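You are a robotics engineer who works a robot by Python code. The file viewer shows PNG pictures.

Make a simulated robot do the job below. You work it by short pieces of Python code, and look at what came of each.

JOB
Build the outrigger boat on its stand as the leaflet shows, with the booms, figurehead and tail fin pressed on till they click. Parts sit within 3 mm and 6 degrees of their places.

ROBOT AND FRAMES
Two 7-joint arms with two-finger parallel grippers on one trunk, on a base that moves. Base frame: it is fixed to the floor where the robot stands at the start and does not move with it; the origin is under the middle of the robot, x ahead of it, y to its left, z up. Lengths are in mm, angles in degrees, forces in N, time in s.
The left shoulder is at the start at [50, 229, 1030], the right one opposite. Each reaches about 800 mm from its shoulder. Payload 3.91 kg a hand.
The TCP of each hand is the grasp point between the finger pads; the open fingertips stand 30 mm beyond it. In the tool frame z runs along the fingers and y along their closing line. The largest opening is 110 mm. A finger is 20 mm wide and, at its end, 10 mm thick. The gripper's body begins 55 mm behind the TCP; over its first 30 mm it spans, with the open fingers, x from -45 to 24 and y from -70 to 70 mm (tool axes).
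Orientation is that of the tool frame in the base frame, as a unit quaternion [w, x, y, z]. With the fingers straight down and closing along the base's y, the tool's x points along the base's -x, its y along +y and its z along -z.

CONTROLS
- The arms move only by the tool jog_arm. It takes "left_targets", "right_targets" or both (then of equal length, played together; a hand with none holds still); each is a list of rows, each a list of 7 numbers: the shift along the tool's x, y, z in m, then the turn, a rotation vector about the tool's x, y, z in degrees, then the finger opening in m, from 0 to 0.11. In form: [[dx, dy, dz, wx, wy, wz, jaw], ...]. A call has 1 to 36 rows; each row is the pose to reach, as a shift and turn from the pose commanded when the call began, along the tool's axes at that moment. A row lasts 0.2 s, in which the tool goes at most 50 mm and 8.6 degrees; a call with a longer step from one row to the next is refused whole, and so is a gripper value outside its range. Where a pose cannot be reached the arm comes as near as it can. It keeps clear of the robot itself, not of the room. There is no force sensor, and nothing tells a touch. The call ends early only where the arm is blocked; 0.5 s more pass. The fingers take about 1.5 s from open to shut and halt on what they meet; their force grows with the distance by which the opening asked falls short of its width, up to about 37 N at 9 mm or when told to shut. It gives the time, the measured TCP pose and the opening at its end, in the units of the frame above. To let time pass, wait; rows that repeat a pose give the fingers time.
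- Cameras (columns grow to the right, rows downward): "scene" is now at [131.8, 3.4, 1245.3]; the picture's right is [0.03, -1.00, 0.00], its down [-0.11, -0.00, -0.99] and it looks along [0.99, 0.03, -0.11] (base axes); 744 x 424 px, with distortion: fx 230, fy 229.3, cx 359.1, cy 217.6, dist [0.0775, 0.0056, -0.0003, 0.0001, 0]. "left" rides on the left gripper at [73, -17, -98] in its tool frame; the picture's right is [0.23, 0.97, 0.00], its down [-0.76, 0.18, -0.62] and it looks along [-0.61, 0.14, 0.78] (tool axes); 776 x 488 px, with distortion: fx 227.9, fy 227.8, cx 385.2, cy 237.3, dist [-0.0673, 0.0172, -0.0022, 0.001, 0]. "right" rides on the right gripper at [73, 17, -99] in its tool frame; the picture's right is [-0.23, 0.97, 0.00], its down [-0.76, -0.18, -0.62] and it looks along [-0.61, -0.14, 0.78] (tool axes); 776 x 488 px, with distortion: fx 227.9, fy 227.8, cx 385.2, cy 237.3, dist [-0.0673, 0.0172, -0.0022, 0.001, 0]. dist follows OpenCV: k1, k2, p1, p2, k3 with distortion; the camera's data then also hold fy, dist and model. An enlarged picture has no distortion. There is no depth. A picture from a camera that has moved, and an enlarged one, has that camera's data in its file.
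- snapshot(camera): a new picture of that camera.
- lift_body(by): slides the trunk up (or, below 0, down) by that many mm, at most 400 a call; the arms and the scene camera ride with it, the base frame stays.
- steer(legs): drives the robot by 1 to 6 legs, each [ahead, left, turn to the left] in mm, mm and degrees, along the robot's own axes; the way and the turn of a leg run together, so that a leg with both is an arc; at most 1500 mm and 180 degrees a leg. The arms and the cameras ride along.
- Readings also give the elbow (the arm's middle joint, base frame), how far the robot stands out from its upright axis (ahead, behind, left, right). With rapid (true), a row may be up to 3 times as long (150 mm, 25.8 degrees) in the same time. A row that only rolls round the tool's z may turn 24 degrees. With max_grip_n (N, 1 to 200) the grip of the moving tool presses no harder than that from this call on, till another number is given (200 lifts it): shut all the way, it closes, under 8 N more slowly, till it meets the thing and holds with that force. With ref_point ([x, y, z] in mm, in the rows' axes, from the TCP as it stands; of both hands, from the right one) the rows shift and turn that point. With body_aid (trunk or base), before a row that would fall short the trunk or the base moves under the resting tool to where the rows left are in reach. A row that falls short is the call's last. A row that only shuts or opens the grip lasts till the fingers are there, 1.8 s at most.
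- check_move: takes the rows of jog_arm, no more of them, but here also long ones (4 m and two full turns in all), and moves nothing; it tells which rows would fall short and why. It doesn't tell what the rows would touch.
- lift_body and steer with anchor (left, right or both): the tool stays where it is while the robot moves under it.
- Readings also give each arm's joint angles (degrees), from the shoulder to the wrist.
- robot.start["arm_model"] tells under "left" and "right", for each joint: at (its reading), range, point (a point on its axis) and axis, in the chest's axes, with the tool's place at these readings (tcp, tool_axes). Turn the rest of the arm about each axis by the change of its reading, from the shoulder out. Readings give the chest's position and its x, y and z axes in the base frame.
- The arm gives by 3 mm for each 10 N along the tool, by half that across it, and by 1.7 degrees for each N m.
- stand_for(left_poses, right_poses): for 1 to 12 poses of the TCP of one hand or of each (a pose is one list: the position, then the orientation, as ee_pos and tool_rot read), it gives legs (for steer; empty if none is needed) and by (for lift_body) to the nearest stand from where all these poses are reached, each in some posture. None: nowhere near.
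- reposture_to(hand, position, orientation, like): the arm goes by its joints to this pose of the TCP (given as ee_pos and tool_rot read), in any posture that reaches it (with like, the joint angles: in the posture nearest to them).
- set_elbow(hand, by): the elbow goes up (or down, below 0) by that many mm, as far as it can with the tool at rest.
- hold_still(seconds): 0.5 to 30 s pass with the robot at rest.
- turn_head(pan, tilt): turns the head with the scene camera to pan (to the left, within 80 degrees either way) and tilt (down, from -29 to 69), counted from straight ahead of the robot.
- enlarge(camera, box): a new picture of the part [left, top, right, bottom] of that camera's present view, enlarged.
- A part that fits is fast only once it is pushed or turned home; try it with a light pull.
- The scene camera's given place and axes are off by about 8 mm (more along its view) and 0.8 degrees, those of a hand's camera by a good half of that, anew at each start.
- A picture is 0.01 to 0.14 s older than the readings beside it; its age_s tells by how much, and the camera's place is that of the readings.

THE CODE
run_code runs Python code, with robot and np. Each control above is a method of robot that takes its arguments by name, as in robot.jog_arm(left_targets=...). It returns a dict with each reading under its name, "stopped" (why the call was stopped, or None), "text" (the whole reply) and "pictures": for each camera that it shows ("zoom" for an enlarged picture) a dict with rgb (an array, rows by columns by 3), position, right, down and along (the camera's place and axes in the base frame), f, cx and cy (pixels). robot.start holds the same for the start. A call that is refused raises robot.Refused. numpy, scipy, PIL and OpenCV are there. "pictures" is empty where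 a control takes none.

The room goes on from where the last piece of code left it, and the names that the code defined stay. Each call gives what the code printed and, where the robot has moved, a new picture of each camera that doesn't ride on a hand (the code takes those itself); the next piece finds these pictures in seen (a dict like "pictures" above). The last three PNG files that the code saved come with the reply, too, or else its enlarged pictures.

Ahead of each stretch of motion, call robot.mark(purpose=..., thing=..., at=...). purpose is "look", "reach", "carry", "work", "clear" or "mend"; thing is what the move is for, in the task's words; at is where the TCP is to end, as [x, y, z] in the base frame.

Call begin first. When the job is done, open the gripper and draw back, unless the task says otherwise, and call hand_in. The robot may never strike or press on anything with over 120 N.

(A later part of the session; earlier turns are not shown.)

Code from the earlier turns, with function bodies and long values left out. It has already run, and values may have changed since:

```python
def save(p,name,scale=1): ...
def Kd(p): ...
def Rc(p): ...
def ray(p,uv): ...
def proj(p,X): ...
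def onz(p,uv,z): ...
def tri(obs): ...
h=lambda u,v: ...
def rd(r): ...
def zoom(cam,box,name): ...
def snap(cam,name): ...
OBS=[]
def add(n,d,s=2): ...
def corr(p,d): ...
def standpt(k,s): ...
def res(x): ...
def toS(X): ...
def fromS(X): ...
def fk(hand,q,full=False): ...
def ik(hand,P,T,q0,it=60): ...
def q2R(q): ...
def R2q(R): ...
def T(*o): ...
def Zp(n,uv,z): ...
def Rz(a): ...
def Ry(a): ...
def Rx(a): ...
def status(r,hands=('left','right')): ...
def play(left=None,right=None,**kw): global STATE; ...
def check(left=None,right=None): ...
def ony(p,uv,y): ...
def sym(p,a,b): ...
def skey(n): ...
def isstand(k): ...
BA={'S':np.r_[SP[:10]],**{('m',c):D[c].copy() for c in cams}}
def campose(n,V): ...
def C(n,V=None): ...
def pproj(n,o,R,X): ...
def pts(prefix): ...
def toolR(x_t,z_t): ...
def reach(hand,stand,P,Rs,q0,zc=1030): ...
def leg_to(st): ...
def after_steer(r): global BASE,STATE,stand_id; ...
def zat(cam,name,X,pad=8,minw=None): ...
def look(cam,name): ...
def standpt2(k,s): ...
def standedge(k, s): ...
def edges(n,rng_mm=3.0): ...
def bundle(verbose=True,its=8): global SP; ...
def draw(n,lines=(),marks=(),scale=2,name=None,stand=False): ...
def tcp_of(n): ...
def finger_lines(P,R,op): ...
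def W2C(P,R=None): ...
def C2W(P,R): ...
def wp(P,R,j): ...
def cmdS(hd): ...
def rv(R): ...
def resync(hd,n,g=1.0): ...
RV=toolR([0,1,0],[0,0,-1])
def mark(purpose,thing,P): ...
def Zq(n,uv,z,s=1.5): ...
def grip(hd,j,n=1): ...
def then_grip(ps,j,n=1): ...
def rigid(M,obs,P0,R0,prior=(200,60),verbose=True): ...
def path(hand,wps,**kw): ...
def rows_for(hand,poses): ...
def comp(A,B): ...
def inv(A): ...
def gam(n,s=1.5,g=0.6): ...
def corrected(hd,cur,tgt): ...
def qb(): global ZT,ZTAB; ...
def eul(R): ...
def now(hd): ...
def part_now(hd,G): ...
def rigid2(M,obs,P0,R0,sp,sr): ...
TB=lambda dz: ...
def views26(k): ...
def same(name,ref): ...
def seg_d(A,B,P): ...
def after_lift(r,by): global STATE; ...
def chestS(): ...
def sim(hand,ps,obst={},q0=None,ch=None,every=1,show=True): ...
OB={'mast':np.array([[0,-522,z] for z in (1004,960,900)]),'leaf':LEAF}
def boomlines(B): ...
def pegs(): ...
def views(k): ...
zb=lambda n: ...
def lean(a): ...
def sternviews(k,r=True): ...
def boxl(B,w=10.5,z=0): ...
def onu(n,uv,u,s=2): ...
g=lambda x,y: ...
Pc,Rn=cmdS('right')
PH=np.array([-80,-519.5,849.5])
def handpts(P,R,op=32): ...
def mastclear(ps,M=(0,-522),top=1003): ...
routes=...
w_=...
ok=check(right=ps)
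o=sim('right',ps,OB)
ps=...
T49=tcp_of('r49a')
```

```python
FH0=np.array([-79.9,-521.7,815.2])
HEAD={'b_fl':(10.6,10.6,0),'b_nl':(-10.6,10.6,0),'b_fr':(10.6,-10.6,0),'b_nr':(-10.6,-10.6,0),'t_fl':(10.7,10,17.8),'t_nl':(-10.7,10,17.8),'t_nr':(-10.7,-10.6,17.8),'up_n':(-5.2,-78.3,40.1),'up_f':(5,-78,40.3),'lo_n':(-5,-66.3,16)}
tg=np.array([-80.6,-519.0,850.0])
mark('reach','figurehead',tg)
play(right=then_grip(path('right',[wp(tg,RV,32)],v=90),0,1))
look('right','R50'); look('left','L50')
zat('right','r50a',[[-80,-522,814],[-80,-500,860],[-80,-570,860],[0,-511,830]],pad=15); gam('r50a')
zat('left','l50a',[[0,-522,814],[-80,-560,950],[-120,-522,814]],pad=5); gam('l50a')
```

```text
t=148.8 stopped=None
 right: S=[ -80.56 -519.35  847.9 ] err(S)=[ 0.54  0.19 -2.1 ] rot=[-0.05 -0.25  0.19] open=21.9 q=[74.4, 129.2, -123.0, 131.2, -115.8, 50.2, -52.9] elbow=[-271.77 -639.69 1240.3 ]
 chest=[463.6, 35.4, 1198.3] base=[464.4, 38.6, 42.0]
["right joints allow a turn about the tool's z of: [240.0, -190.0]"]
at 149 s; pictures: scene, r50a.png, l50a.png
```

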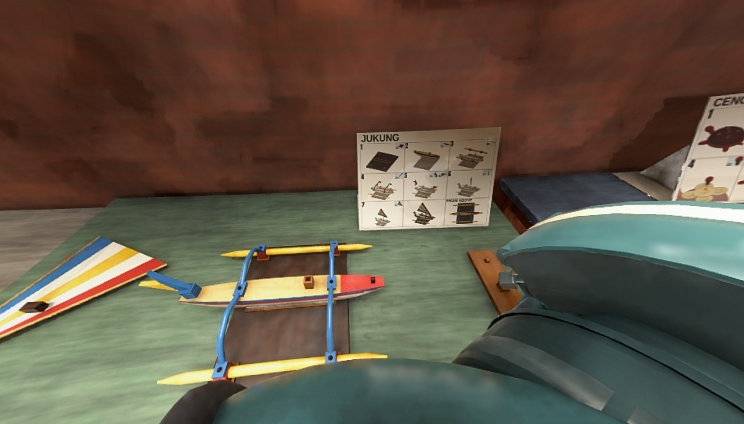

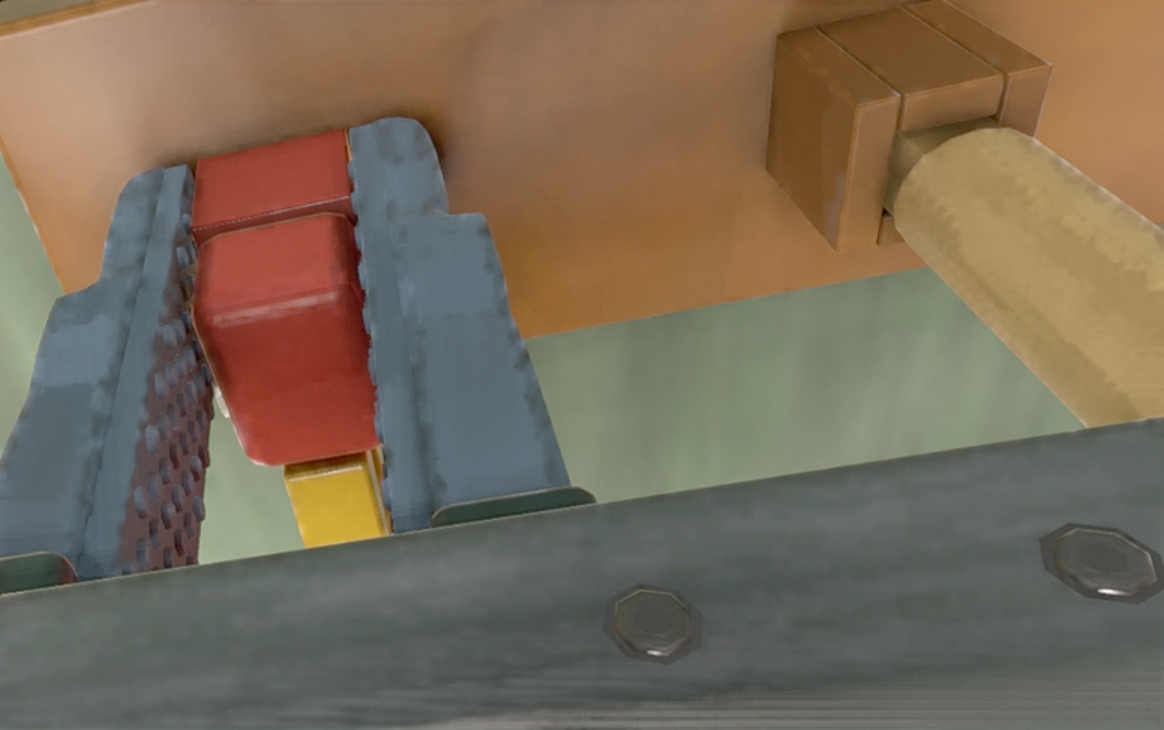

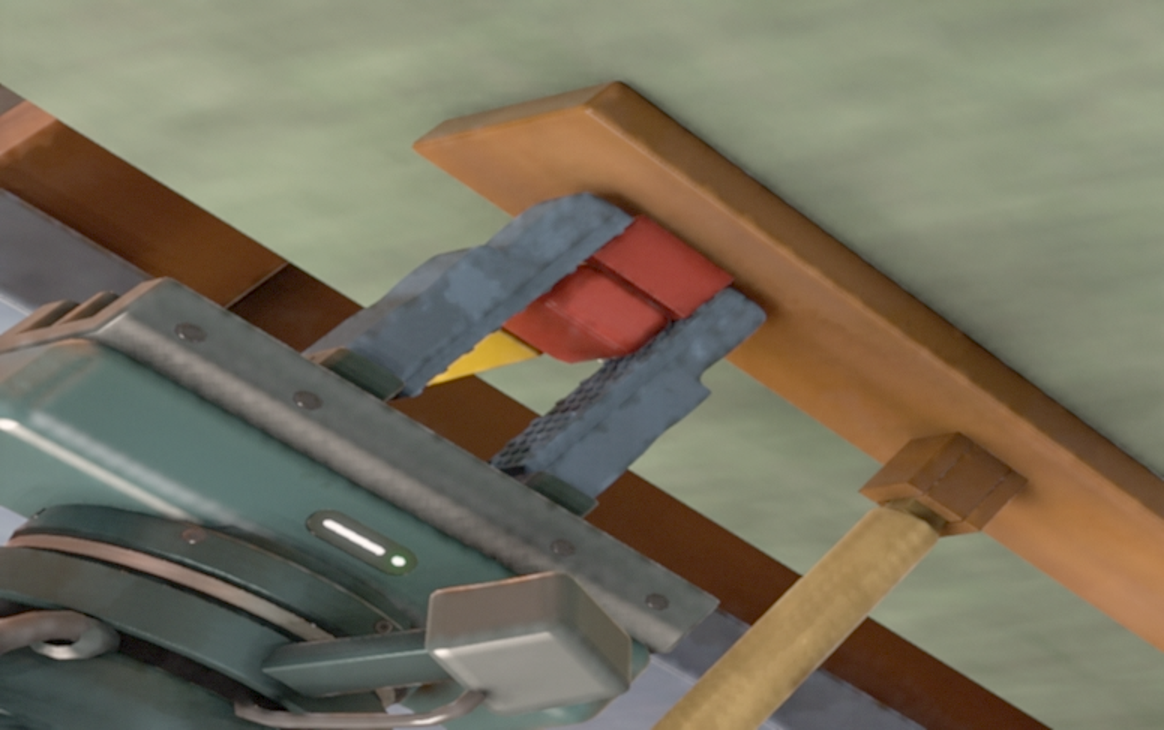

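```python
add('r50a',{'Ho.s_nl':(858,105),'Ho.s_fl':(1052,65),'Ho.s_nr':(835,250)},1.5)
add('l50a',{'Ho.sb_fl':(1027,481),'Ho.s_fl':(977,532),'Ho.s_nr':(861,490)},1.5); qb()
O50=[('r50a',1.5,{'b_nl':(196,160),'b_fl':(346,129),'t_nl':(190,231),'t_fl':(351,195)}),('l50a',1.5,{'b_nl':(641,213),'b_fl':(735,279),'t_fl':(680,319)})]
T50=tcp_of('r50a'); H50=rigid2(HEAD,O50,FH0,np.eye(3),[1.5,1,0.5],[0.5,0.5,0.5])
GH=comp(inv(H50),T50); print(T50[0],GH[0],rv(GH[1]@RV.T))
BOW=np.array([-0.4,-195.0,878.3])
hov=comp((BOW+[0,0,19],np.eye(3)),GH)
P0=cmdS('right')[0]
ps=path('right',[wp(P0+[-0.5,0,42],RV,0),wp([-90,-445,908],lean(18),0),wp([-5,-320,935],lean(22),0),wp(hov[0]+[0,-25,30],lean(4),0),wp(hov[0]+[0,0,12],hov[1],0),wp(hov[0],hov[1],0)],v=170,w=35,blend=18)
ok=check(right=ps); o=sim('right',ps,OB); print('q4',[int(a[0][3]) for a in o]); print(mastclear(ps)); print([toS(p[0]).round() for p in ps[:5]])
if ok:
    mark('carry','figurehead',hov[0]-[0,0,19])
    play(right=ps)
    def bowviews(k):
        look('right',f'R{k}'); look('scene',f'S{k}'); look('left',f'L{k}')
        zat('right',f'r{k}a',[[0,-195,878],[0,-100,895],[0,-220,920]],pad=15); gam(f'r{k}a')
        zat('scene',f's{k}a',[[0,-195,878],[0,-275,940],[0,-100,880],[0,-50,900]],pad=6); gam(f's{k}a')
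        zat('left',f'l{k}a',[[0,-195,878],[0,-275,940],[0,-100,880],[0,-50,900]],pad=6); gam(f'l{k}a')
    bowviews(51)
```

```text
med res 0.32 stand [806.62 279.25 822.84  13.19 139.96  99.86  37.1   33.12  43.
P [ -80.39 -520.94  816.28] yaw,pitch(u),roll(v) [ 0.22  1.05 -0.06] sd [0.14 0.19 0.3  0.49 0.37 0.37] med 1.95 [(('r50a', 'b_fl'), 2.7), (('l50a', 'b_nl'), 2.4), (('l50a', 't_fl'), 2.3)]
[ -80.3  -517.96  848.69] [ 0.14  3.57 32.35] [-1.05 -0.07 -0.  ]
15 rows: every row is in reach
end q [  85.   60. -102.  131. -103.   81.   12.] elbow [  39. -480. 1179.] wrist [  -1. -188. 1120.] maxerr 0.1 0.0 {'mast': (81, 'wrist', 0), 'leaf': (288, 'wrist', 14)}
q4 [132, 134, 137, 138, 139, 141, 141, 140, 139, 140, 140, 139, 135, 132, 131]
[ 17.  17.  20.  24.  34.  49.  60.  79. 104. 138. 179. 221. 259. 277. 280.]
[array([ -81., -520.,  858.]), array([ -82., -519.,  882.]), array([ -84., -499.,  896.]), array([ -87., -471.,  903.]), array([ -87., -443.,  909.])]
t=152.1 stopped=None
 right: S=[   0.18 -192.37  932.1 ] err(S)=[ 0.59 -0.35  2.45] rot=[-0.01 -0.05  0.18] open=21.7 q=[85.6, 60.4, -103.0, 131.3, -102.8, 79.9, 11.2] elbow=[  40.08 -481.72 1184.3 ]
 chest=[463.5, 35.9, 1200.8] base=[464.4, 38.5, 42.0]
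["right joints allow a turn about the tool's z of: [160.0, -180.0]"]
at 152 s; pictures: scene, r51a.png, s51a.png, l51a.png
```

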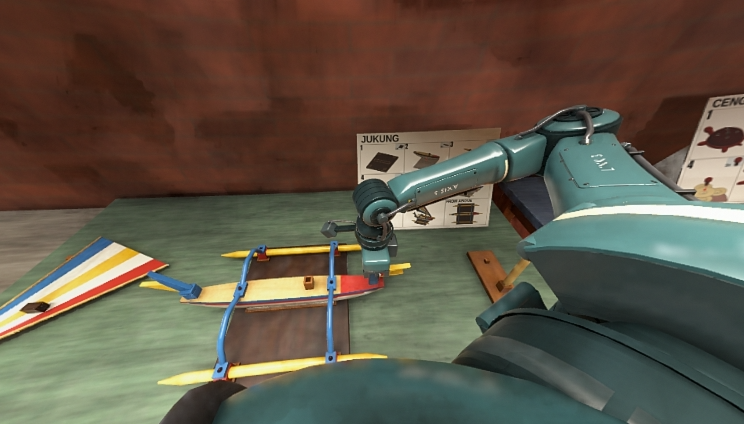

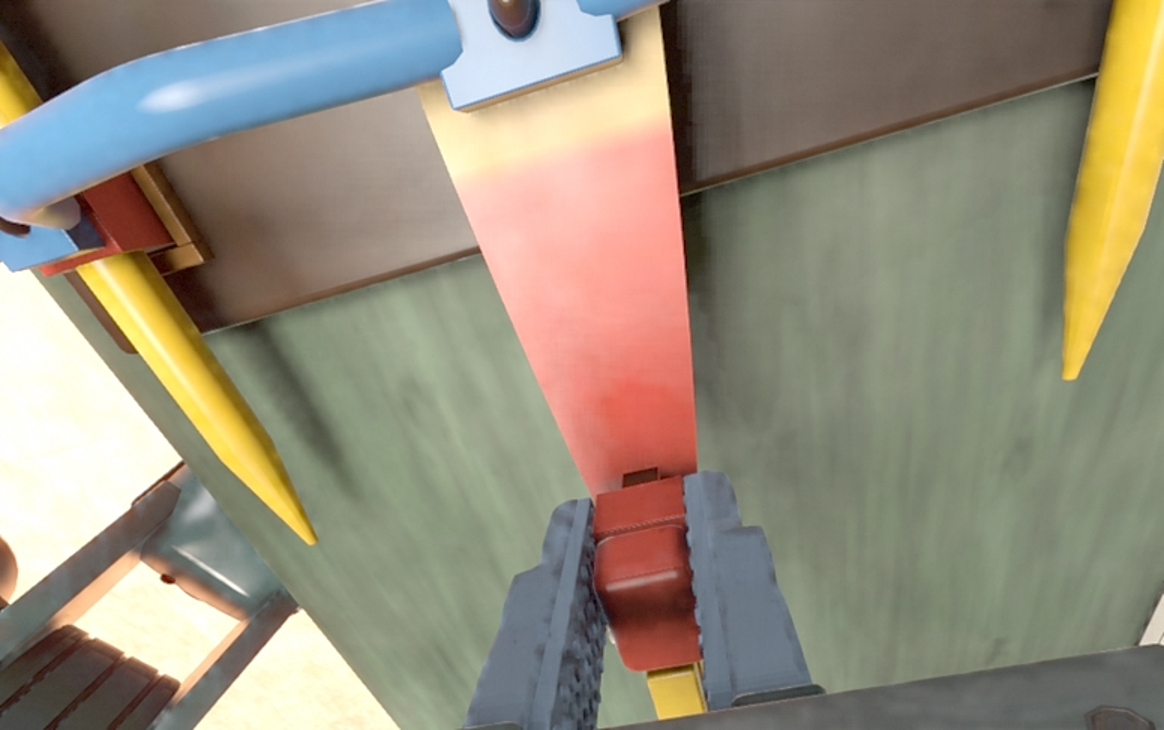

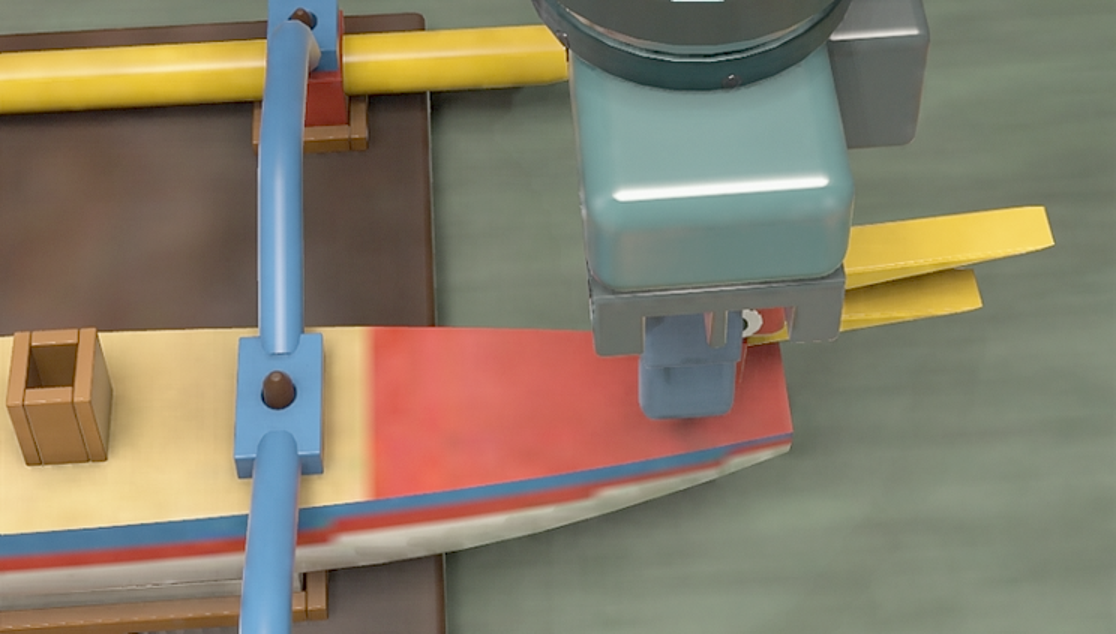

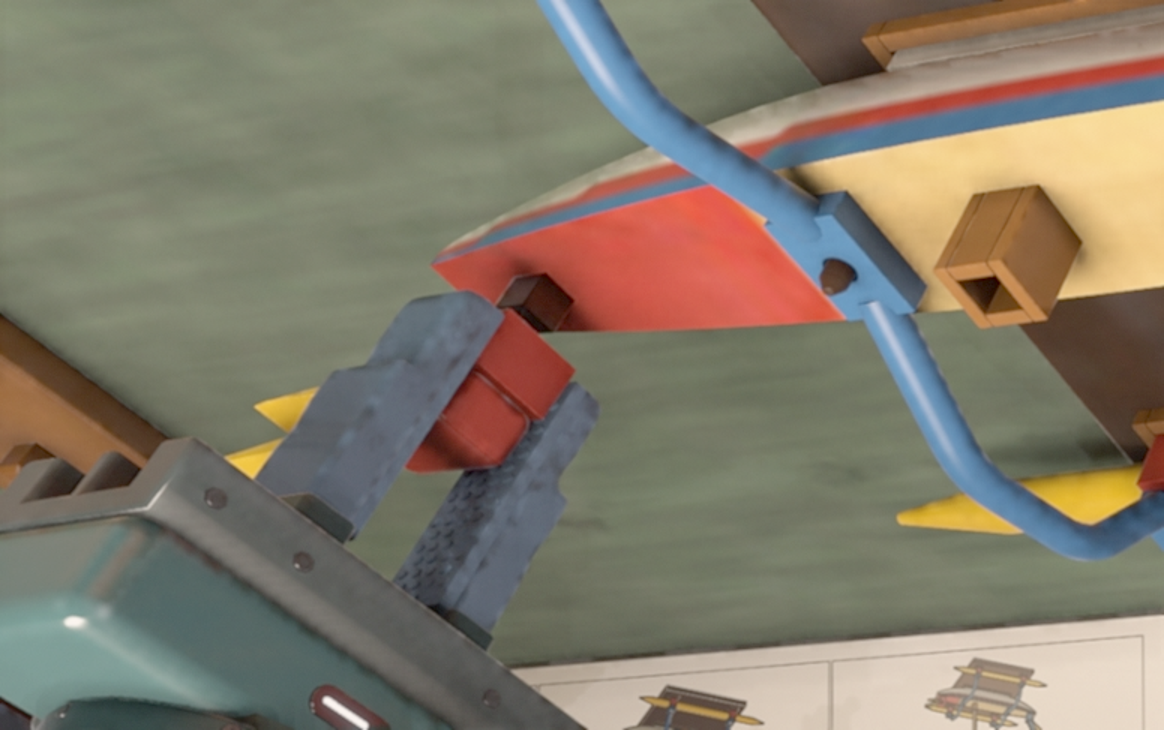

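```python
add('r51a',{'H3.bb_nl':(623,475),'H3.bb_fl':(657,467),'NR.fr':(204,261),'FF3.tipR':(1069,379),'H3.c_nr':(453,110),'H3.c_fr':(620,55)},1.5)
add('l51a',{'H3.bb_nl':(545,273),'H3.bb_fl':(575,301),'H3.bow_s':(431,265),'C.nr':(863,39),'H3.so_nr':(934,268),'H3.so_nl':(989,262),'H3.so_fl':(1039,320),'H3.so_fr':(979,329),'FF3.tipR':(898,519),'H3.c_nr':(765,228),'H3.c_fr':(847,320)},1.5)
add('s51a',{'H3.bow_s':(792,431),'H3.so_nl':(6,406),'H3.so_nr':(89,403),'H3.so_fr':(97,328),'H3.so_fl':(17,331),'FR.nr':(367,139),'FR.nl':(253,143),'H3.c_nr':(320,455),'H3.c_fr':(321,334)},1.5)
for n in('s51a','l51a','r51a'): edges(n)
qb(); pts('H3.')
O51=[('r51a',1.5,{'b_nl':(596,495),'b_fl':(683,476),'t_nl':(594,538),'t_fl':(686,515)}),('l51a',1.5,{'b_nl':(510,307),'b_fl':(575,370),'t_fl':(541,420),'lo_n':(254,406)}),('s51a',1.5,{'up_n':(1055,244),'up_f':(1044,206),'lo_n':(982,307)})]
T51=tcp_of('r51a'); X=comp(T51,inv(GH)); print('by hand',X[0],eul(X[1]))
H51=rigid2(HEAD,O51,X[0],X[1],[10,10,10],[1,1,1])
G=comp(inv(H51),T51); print(G[0],rv(G[1]@RV.T))
print('peg fwd-near',Zq('l51a',(515,279),878.3))
```

```text
med res 0.32 stand [806.65 279.25 822.86  13.19 139.97  99.86  37.11  33.12  43.
  bad s51a [('FR.nr', np.float64(2.3))] 1/3 edges
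H3.bb_fl [   4.22 -189.24  879.08]
H3.bb_nl [  -5.6  -189.38  879.11]
H3.bow_s [ -12.47 -219.3   878.46]
H3.c_fr [  15.3  -109.44  888.31]
H3.c_nr [ -15.91 -109.24  888.02]
H3.pb_nl [ -3.41 200.26 878.26]
H3.pb_nr [ -3.41 190.56 878.37]
H3.pegA [  0.3  100.24 894.03]
H3.so_fl [  8.63 -41.31 907.27]
H3.so_fr [  9.4  -59.25 905.99]
H3.so_nl [-10.93 -41.04 908.27]
H3.so_nr [ -9.19 -58.74 904.87]
H3.stern_p [ 13.36 219.92 877.01]
H3.stern_s [-10.65 220.14 877.8 ]
by hand [   0.3  -195.23  898.45] [0.12 0.16 0.01]
P [   0.49 -195.55  898.19] yaw,pitch(u),roll(v) [ 0.21  0.09 -0.2 ] sd [0.14 0.21 0.25 0.27 0.49 0.19] med 1.29 [(('r51a', 'b_nl'), 2.0), (('s51a', 'up_f'), 2.3)]
[ 0.06  3.87 32.61] [-0.98  0.13 -0.09]
peg fwd-near [  -4.61 -200.4   878.3 ]
at 152 s; pictures: none, as the robot has not moved
```

```python
OBS[:]=[o for o in OBS if not o[1].startswith('H3.so_')]
BOW=np.array([-0.7,-194.5,878.4])
Pc,Rn=cmdS('right'); Pn=Pc+[-0.8,0.85,-4.0]
mark('carry','figurehead',Pn-[0,0,14])
play(right=path('right',[wp(Pn,Rn,0)],v=20))
bowviews(52)
```

```text
t=153.0 stopped=None
 right: S=[  -1.19 -191.53  926.2 ] err(S)=[ 0.04 -0.37  0.55] rot=[0.38 0.08 0.25] open=21.7 q=[84.9, 60.1, -103.3, 131.1, -103.7, 79.2, 11.5] elbow=[  41.09 -478.25 1179.1 ]
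 chest=[463.4, 35.9, 1200.8] base=[464.4, 38.6, 42.0]
["right joints allow a turn about the tool's z of: [160.0, -180.0]"]
at 153 s; pictures: scene, r52a.png, s52a.png, l52a.png
```

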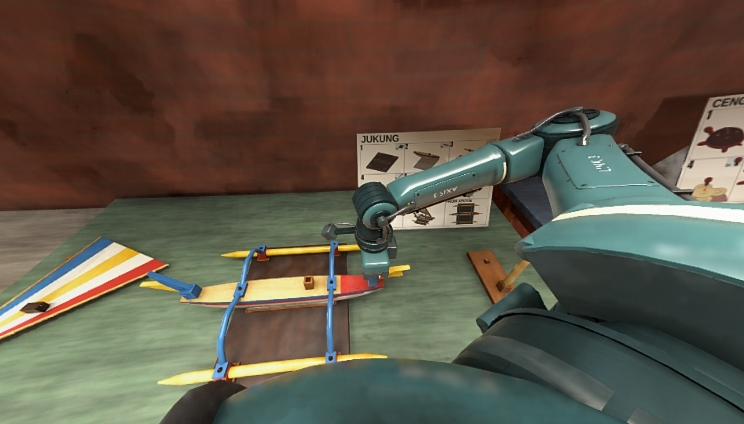

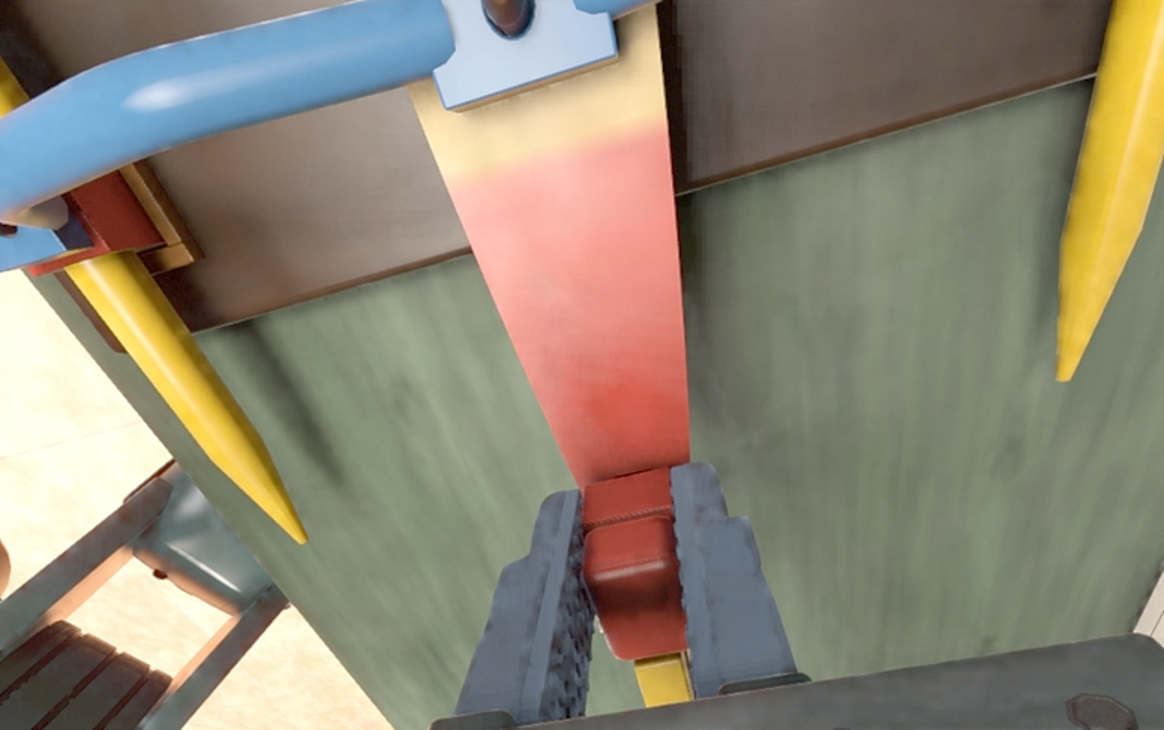

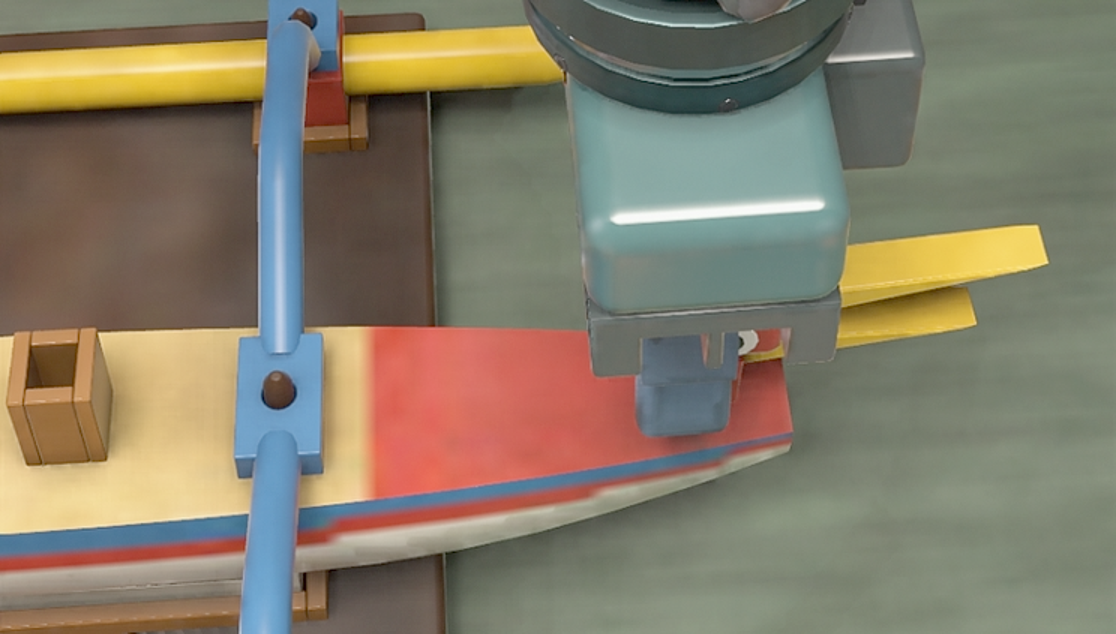

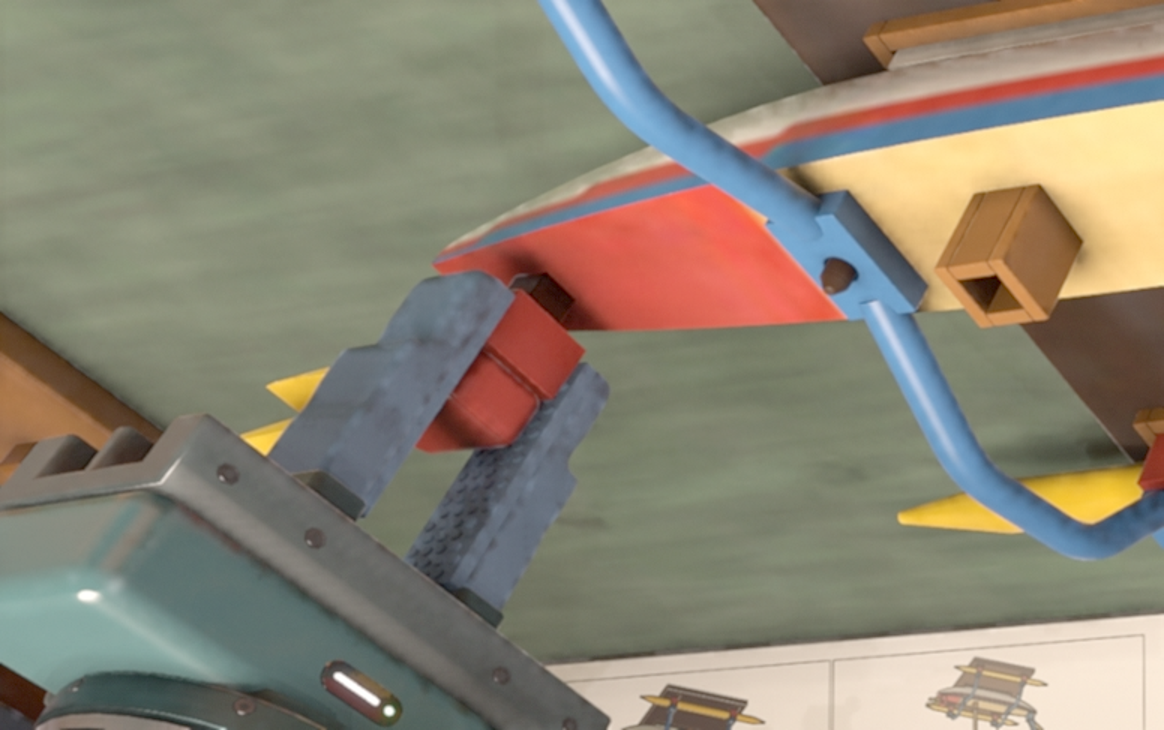

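```python
add('r52a',{'NR.fr':(194,261),'FF3.tipR':(1062,381),'H3.c_nr':(446,109),'H3.c_fr':(617,54)},1.5); qb()
O52=[('r52a',1.5,{'b_nl':(584,485),'b_fl':(670,466),'t_nl':(583,528),'t_fl':(673,505)}),('l51a',1.5,{'b_nl':(520,289),'b_fl':(584,352),'t_fl':(550,402),'lo_n':(264,387)}),('s51a',1.5,{'up_n':(1048,262),'up_f':(1038,224),'lo_n':(976,324)})]
H52=rigid2(HEAD,O52,BOW+[0,0,14],np.eye(3),[10,10,10],[1,1,1]); pts('H3.bb')
```

```text
med res 0.33 stand [806.63 279.27 822.85  13.2  139.96  99.86  37.11  33.12  43.
  bad l51a [('H3.c_nr', np.float64(2.1))] 0/1 edges
P [  -0.69 -194.2   893.02] yaw,pitch(u),roll(v) [ 0.19  0.1  -0.18] sd [0.15 0.21 0.25 0.27 0.49 0.2 ] med 1.21 [(('r52a', 'b_nl'), 2.7), (('r52a', 'b_fl'), 2.7), (('s51a', 'up_n'), 2.2), (('s51a', 'up_f'), 3.1)]
H3.bb_fl [   4.25 -189.02  879.11]
H3.bb_nl [  -5.57 -189.17  879.14]
at 153 s; pictures: none, as the robot has not moved
```

```python
Pc,Rn=cmdS('right'); Pn=Pc+[0,-0.1,-6.5]
play(right=path('right',[wp(Pn,Rn,0)],v=18))
look('scene','S53'); look('left','L53')
zat('scene','s53a',[[0,-195,878],[0,-275,940],[0,-100,880],[0,-50,900]],pad=6); gam('s53a')
zat('left','l53a',[[0,-195,878],[0,-275,940],[0,-100,880],[0,-50,900]],pad=6); gam('l53a')
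```

```text
t=154.0 stopped=None
 right: S=[  -2.21 -191.52  921.3 ] err(S)=[-0.98 -0.23  2.15] rot=[ 0.4  -0.09  0.18] open=21.7 q=[84.2, 60.1, -103.6, 131.1, -104.8, 78.8, 11.7] elbow=[  35.72 -482.26 1176.8 ]
 chest=[463.4, 36.1, 1200.9] base=[464.5, 38.6, 42.0]
["right joints allow a turn about the tool's z of: [160.0, -180.0]"]
at 154 s; pictures: scene, s53a.png, l53a.png
```

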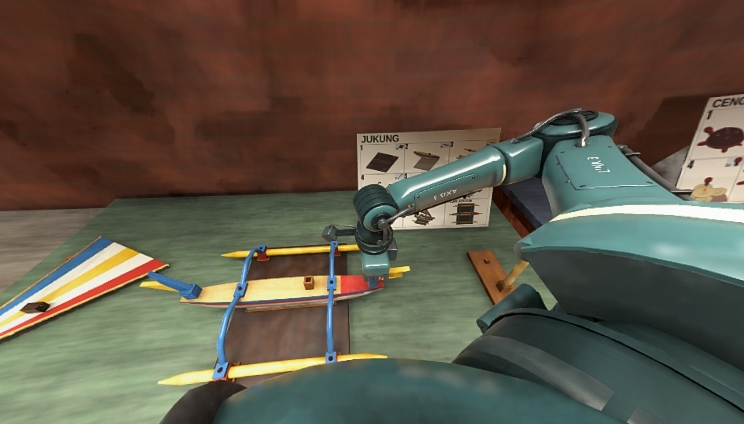

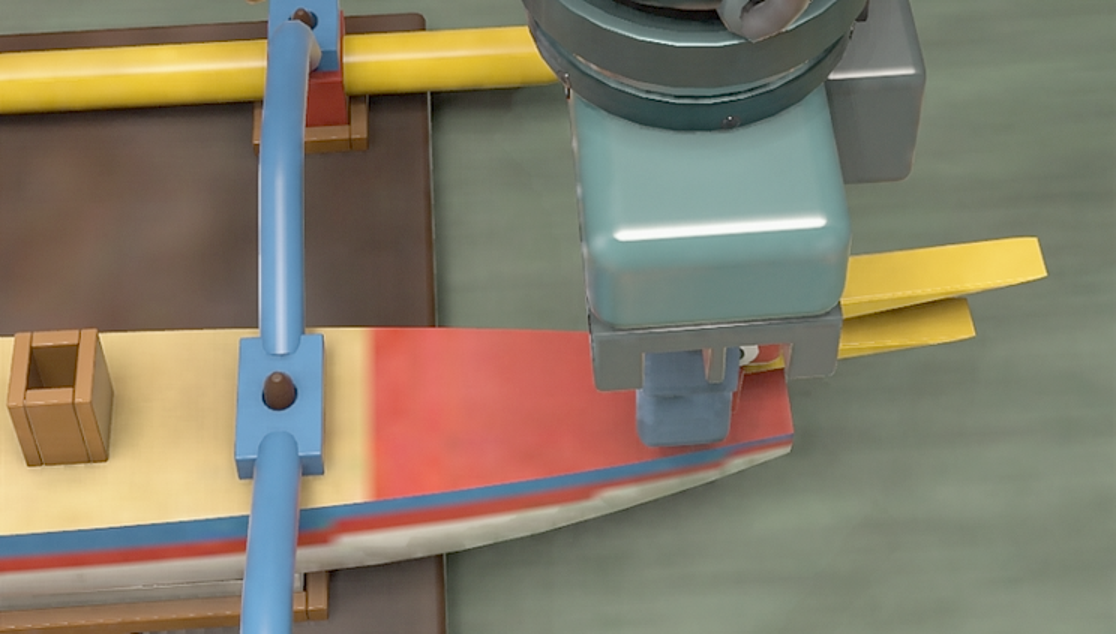

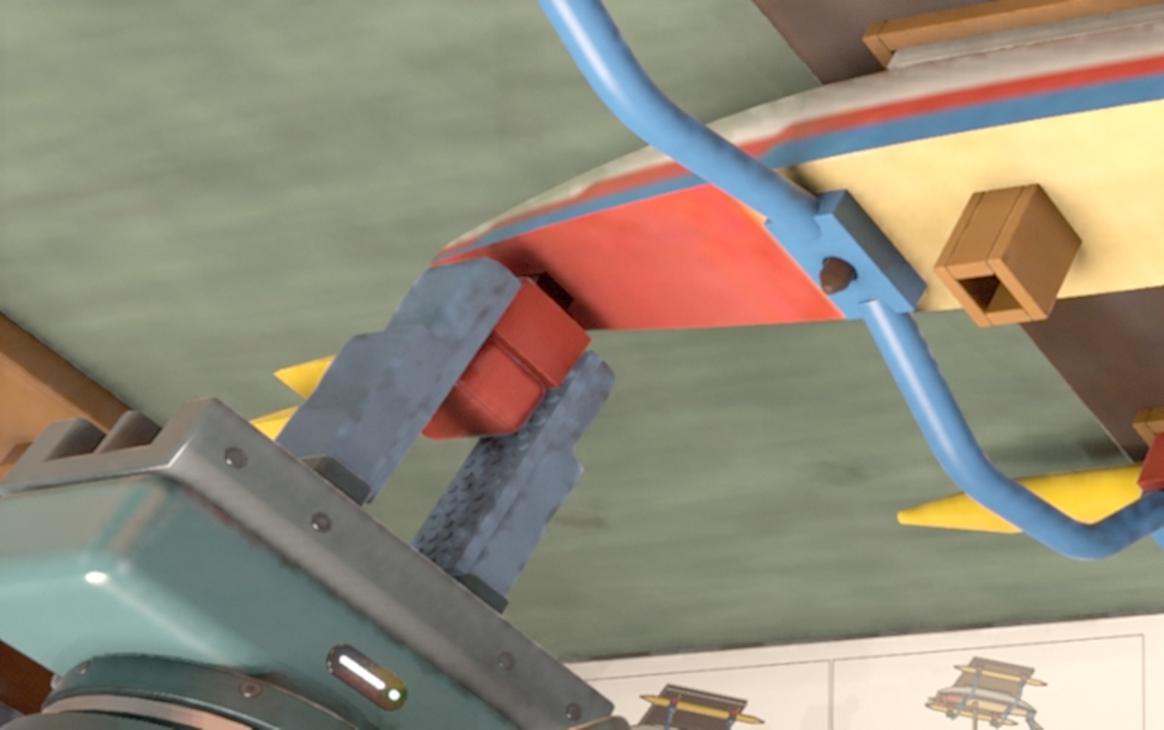

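```python
Pc,Rn=cmdS('right'); Pn=Pc+[0.3,0,-8.0]
play(right=path('right',[wp(Pn,Rn,0)],v=18))
look('scene','S54'); look('left','L54')
zat('scene','s54a',[[0,-195,878],[0,-275,940],[0,-100,880],[0,-50,900]],pad=6); gam('s54a')
zat('left','l54a',[[0,-195,878],[0,-275,940],[0,-100,880],[0,-50,900]],pad=6); gam('l54a')
zat('left','l54f',[[0,195,878],[0,265,955],[0,100,880],[0,230,990]],pad=6); gam('l54f')
# still pictures of the mast socket and of the sail while the left camera overlooks them
zat('left','l54s',[[0,-50,878],[0,-50,906]],pad=5,minw=90); zat('scene','s54s',[[0,-50,878],[0,-50,906]],pad=5,minw=90)
zat('left','l54t',[[50,540,840]],pad=5,minw=110); zat('scene','s54t',[[50,540,840]],pad=5,minw=110)
PLF=np.array([1.3,194.6,913.3])
print(cmdS('left'))
ps=path('left',[wp([-5,192,1040],RV,32),wp(PLF+[0,0,42],RV,32)],v=200,w=40,blend=40); check(left=ps); o=sim('left',ps+[wp(PLF,RV,32)],{})
```

```text
t=155.2 stopped=None
 right: S=[  -1.38 -193.67  912.6 ] err(S)=[-0.44 -2.38  1.45] rot=[-0.1   0.02  0.09] open=21.7 q=[85.1, 59.7, -105.9, 130.2, -105.0, 77.7, 11.5] elbow=[  39.28 -476.31 1179.  ]
 chest=[462.1, 34.6, 1198.7] base=[464.4, 38.5, 42.0]
["right joints allow a turn about the tool's z of: [160.0, -180.0]"]
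(array([-166.26,  255.53, 1180.22]), array([[-0.86,  0.43,  0.26],
       [ 0.41,  0.9 , -0.13],
       [-0.29, -0.  , -0.96]]))
13 rows: every row is in reach
end q [  88.   26. -105.   82.   90.  -74.  -63.] elbow [-265.  308. 1184.] wrist [   1.  195. 1103.] maxerr 0.1 0.0 {}
at 155 s; pictures: scene, s54a.png, l54a.png, l54f.png
```

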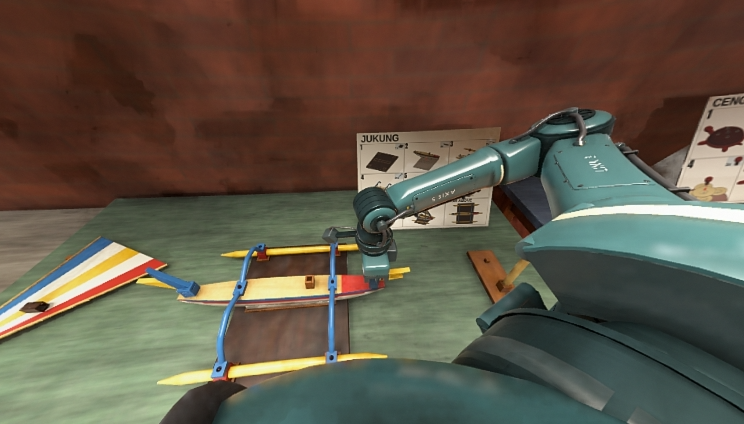

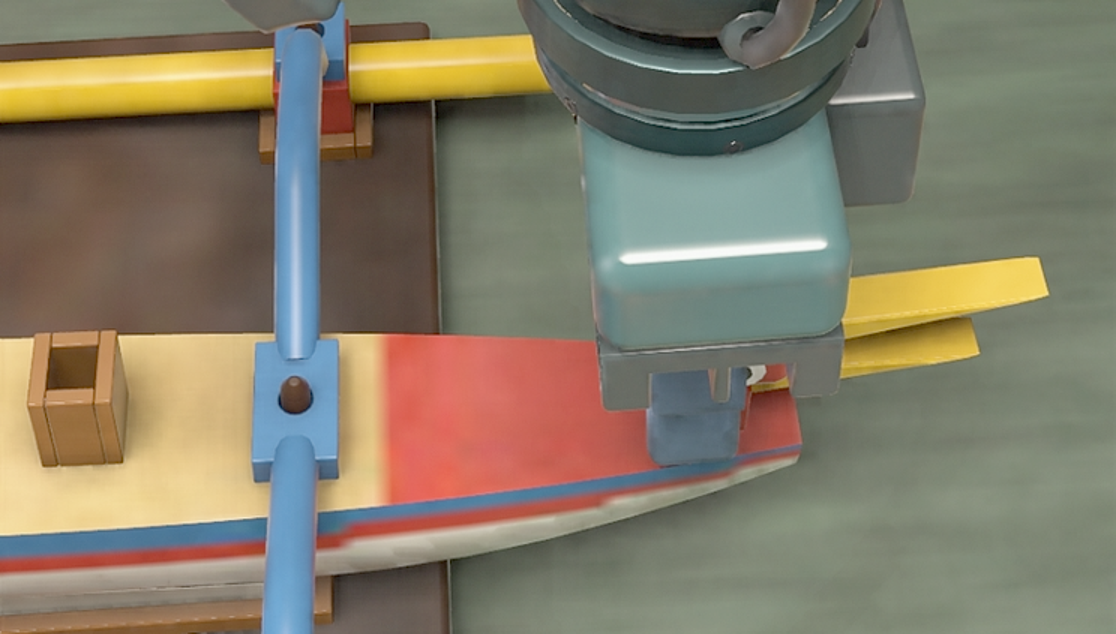

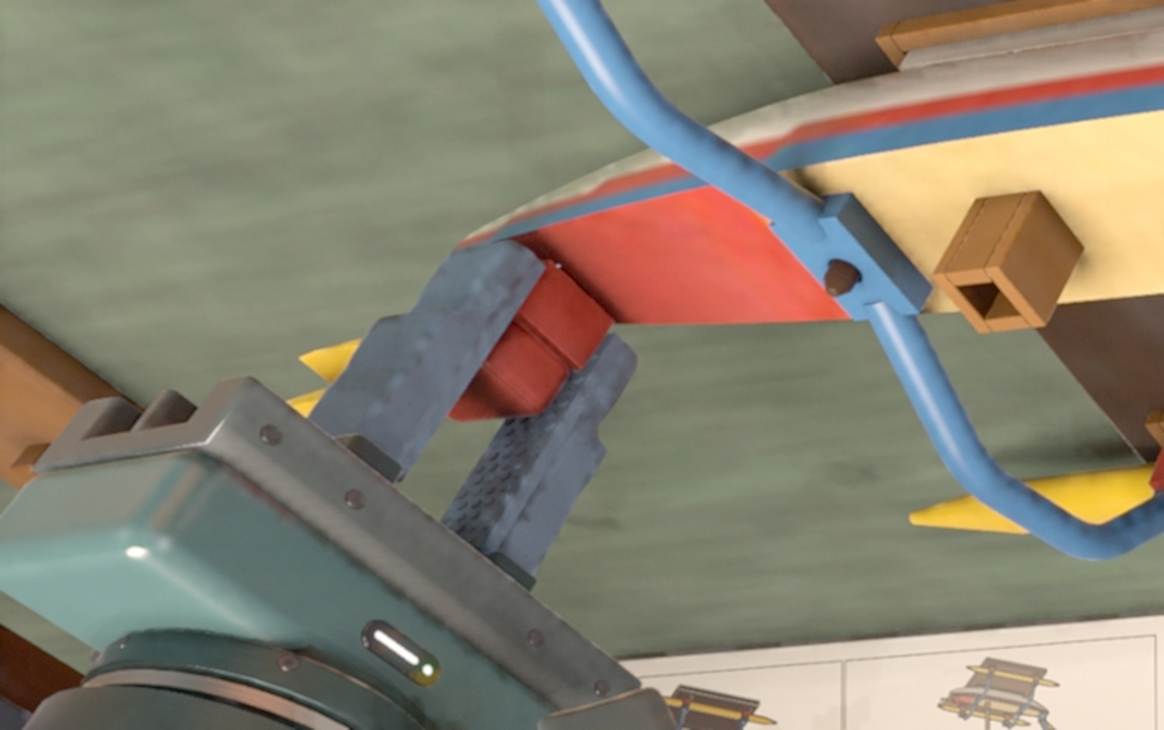

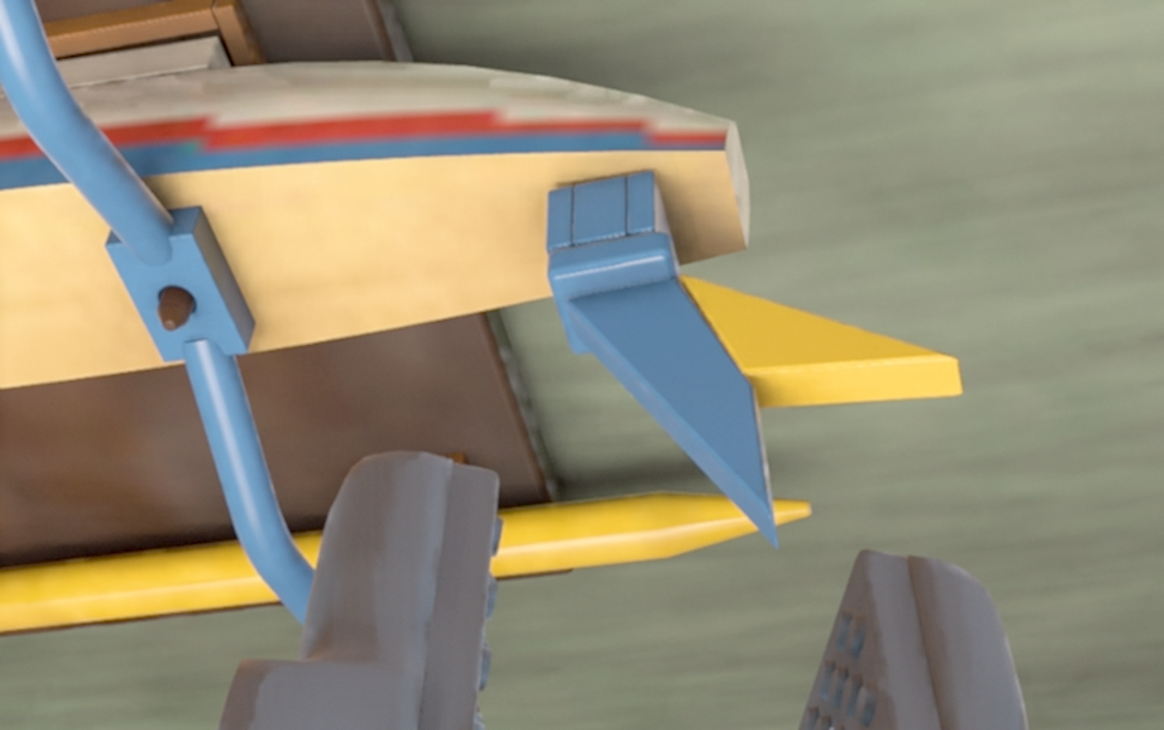

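```python
add('l54a',{'C.nr':(875,39),'FF3.tipR':(909,519)},1.5); add('l54f',{'FF3.tipL':(809,509)},1.5); add('s54a',{'FR.nr':(371,148),'FR.nl':(259,152)},1.5)
zat('scene','s54f',[[0,195,878],[0,265,955],[0,100,880],[0,230,990]],pad=6); gam('s54f')
zat('left','l54b',[[-140,100,860],[-140,-100,860],[0,-100,880],[0,100,880]],pad=12)
for n in('l54a','l54f','s54a','s54f','l54b'): print(n,edges(n))
qb()
O54=[('l54a',1.5,{'b_nl':(549,259),'b_fl':(613,322),'t_fl':(578,371),'lo_n':(299,358)}),('s54a',1.5,{'up_n':(1049,295),'up_f':(1039,256),'lo_n':(980,353)})]
H54=rigid2(HEAD,O54,BOW,np.eye(3),[10,10,10],[1,1,1])
HM={k[3:]:toS(BA[k]) for k in BA if isinstance(k,str) and k.startswith('H3.')}
OH=[('l54a',1.5,{'c_nr':(771,229),'c_fr':(852,320)}),('s54a',1.5,{'bow_s':(801,447),'c_nr':(337,460),'c_fr':(337,339)}),('l54f',1.5,{'stern_s':(727,150),'stern_p':(747,244),'pegA':(170,323)})]
HMc={k:v-[0,0,878.4] for k,v in HM.items()}
HH=rigid2(HMc,OH,[0,0,878.4],np.eye(3),[3,5,10],[3,0.5,0.5])
for v in(-194.5,-100,100,195.4): print(v,(HH[1]@[0,v,0]+HH[0]).round(1))
zat('left','l54c',[[0,-195,885]],minw=60); gam('l54c',1.5)
look('right','R54'); zat('right','r54a',[[0,-195,878],[0,-170,878],[0,-220,900]],pad=10); gam('r54a')
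```

```text
l54a 1
l54f 1
s54a 2
s54f 0
l54b 2
med res 0.33 stand [806.65 279.32 822.82  13.2  139.98  99.87  37.11  33.12  43.
P [   0.7  -197.36  880.2 ] yaw,pitch(u),roll(v) [ 0.72 -0.02 -1.02] sd [0.23 0.29 0.33 0.3  0.59 0.23] med 0.77 []
P [ -0.3   -2.1  881.42] yaw,pitch(u),roll(v) [0.17 1.8  0.29] sd [0.31 0.15 0.42 0.15 0.45 0.11] med 1.34 [(('l54a', 'c_nr'), 3.0), (('s54a', 'bow_s'), 2.2), (('l54f', 'pegA'), 3.9)]
-194.5 [   0.3 -196.5  875.3]
-100 [  -0.  -102.1  878.3]
100 [ -0.6  97.9 884.6]
195.4 [ -0.9 193.2 887.6]
at 155 s; pictures: s54f.png, l54c.png, r54a.png
```

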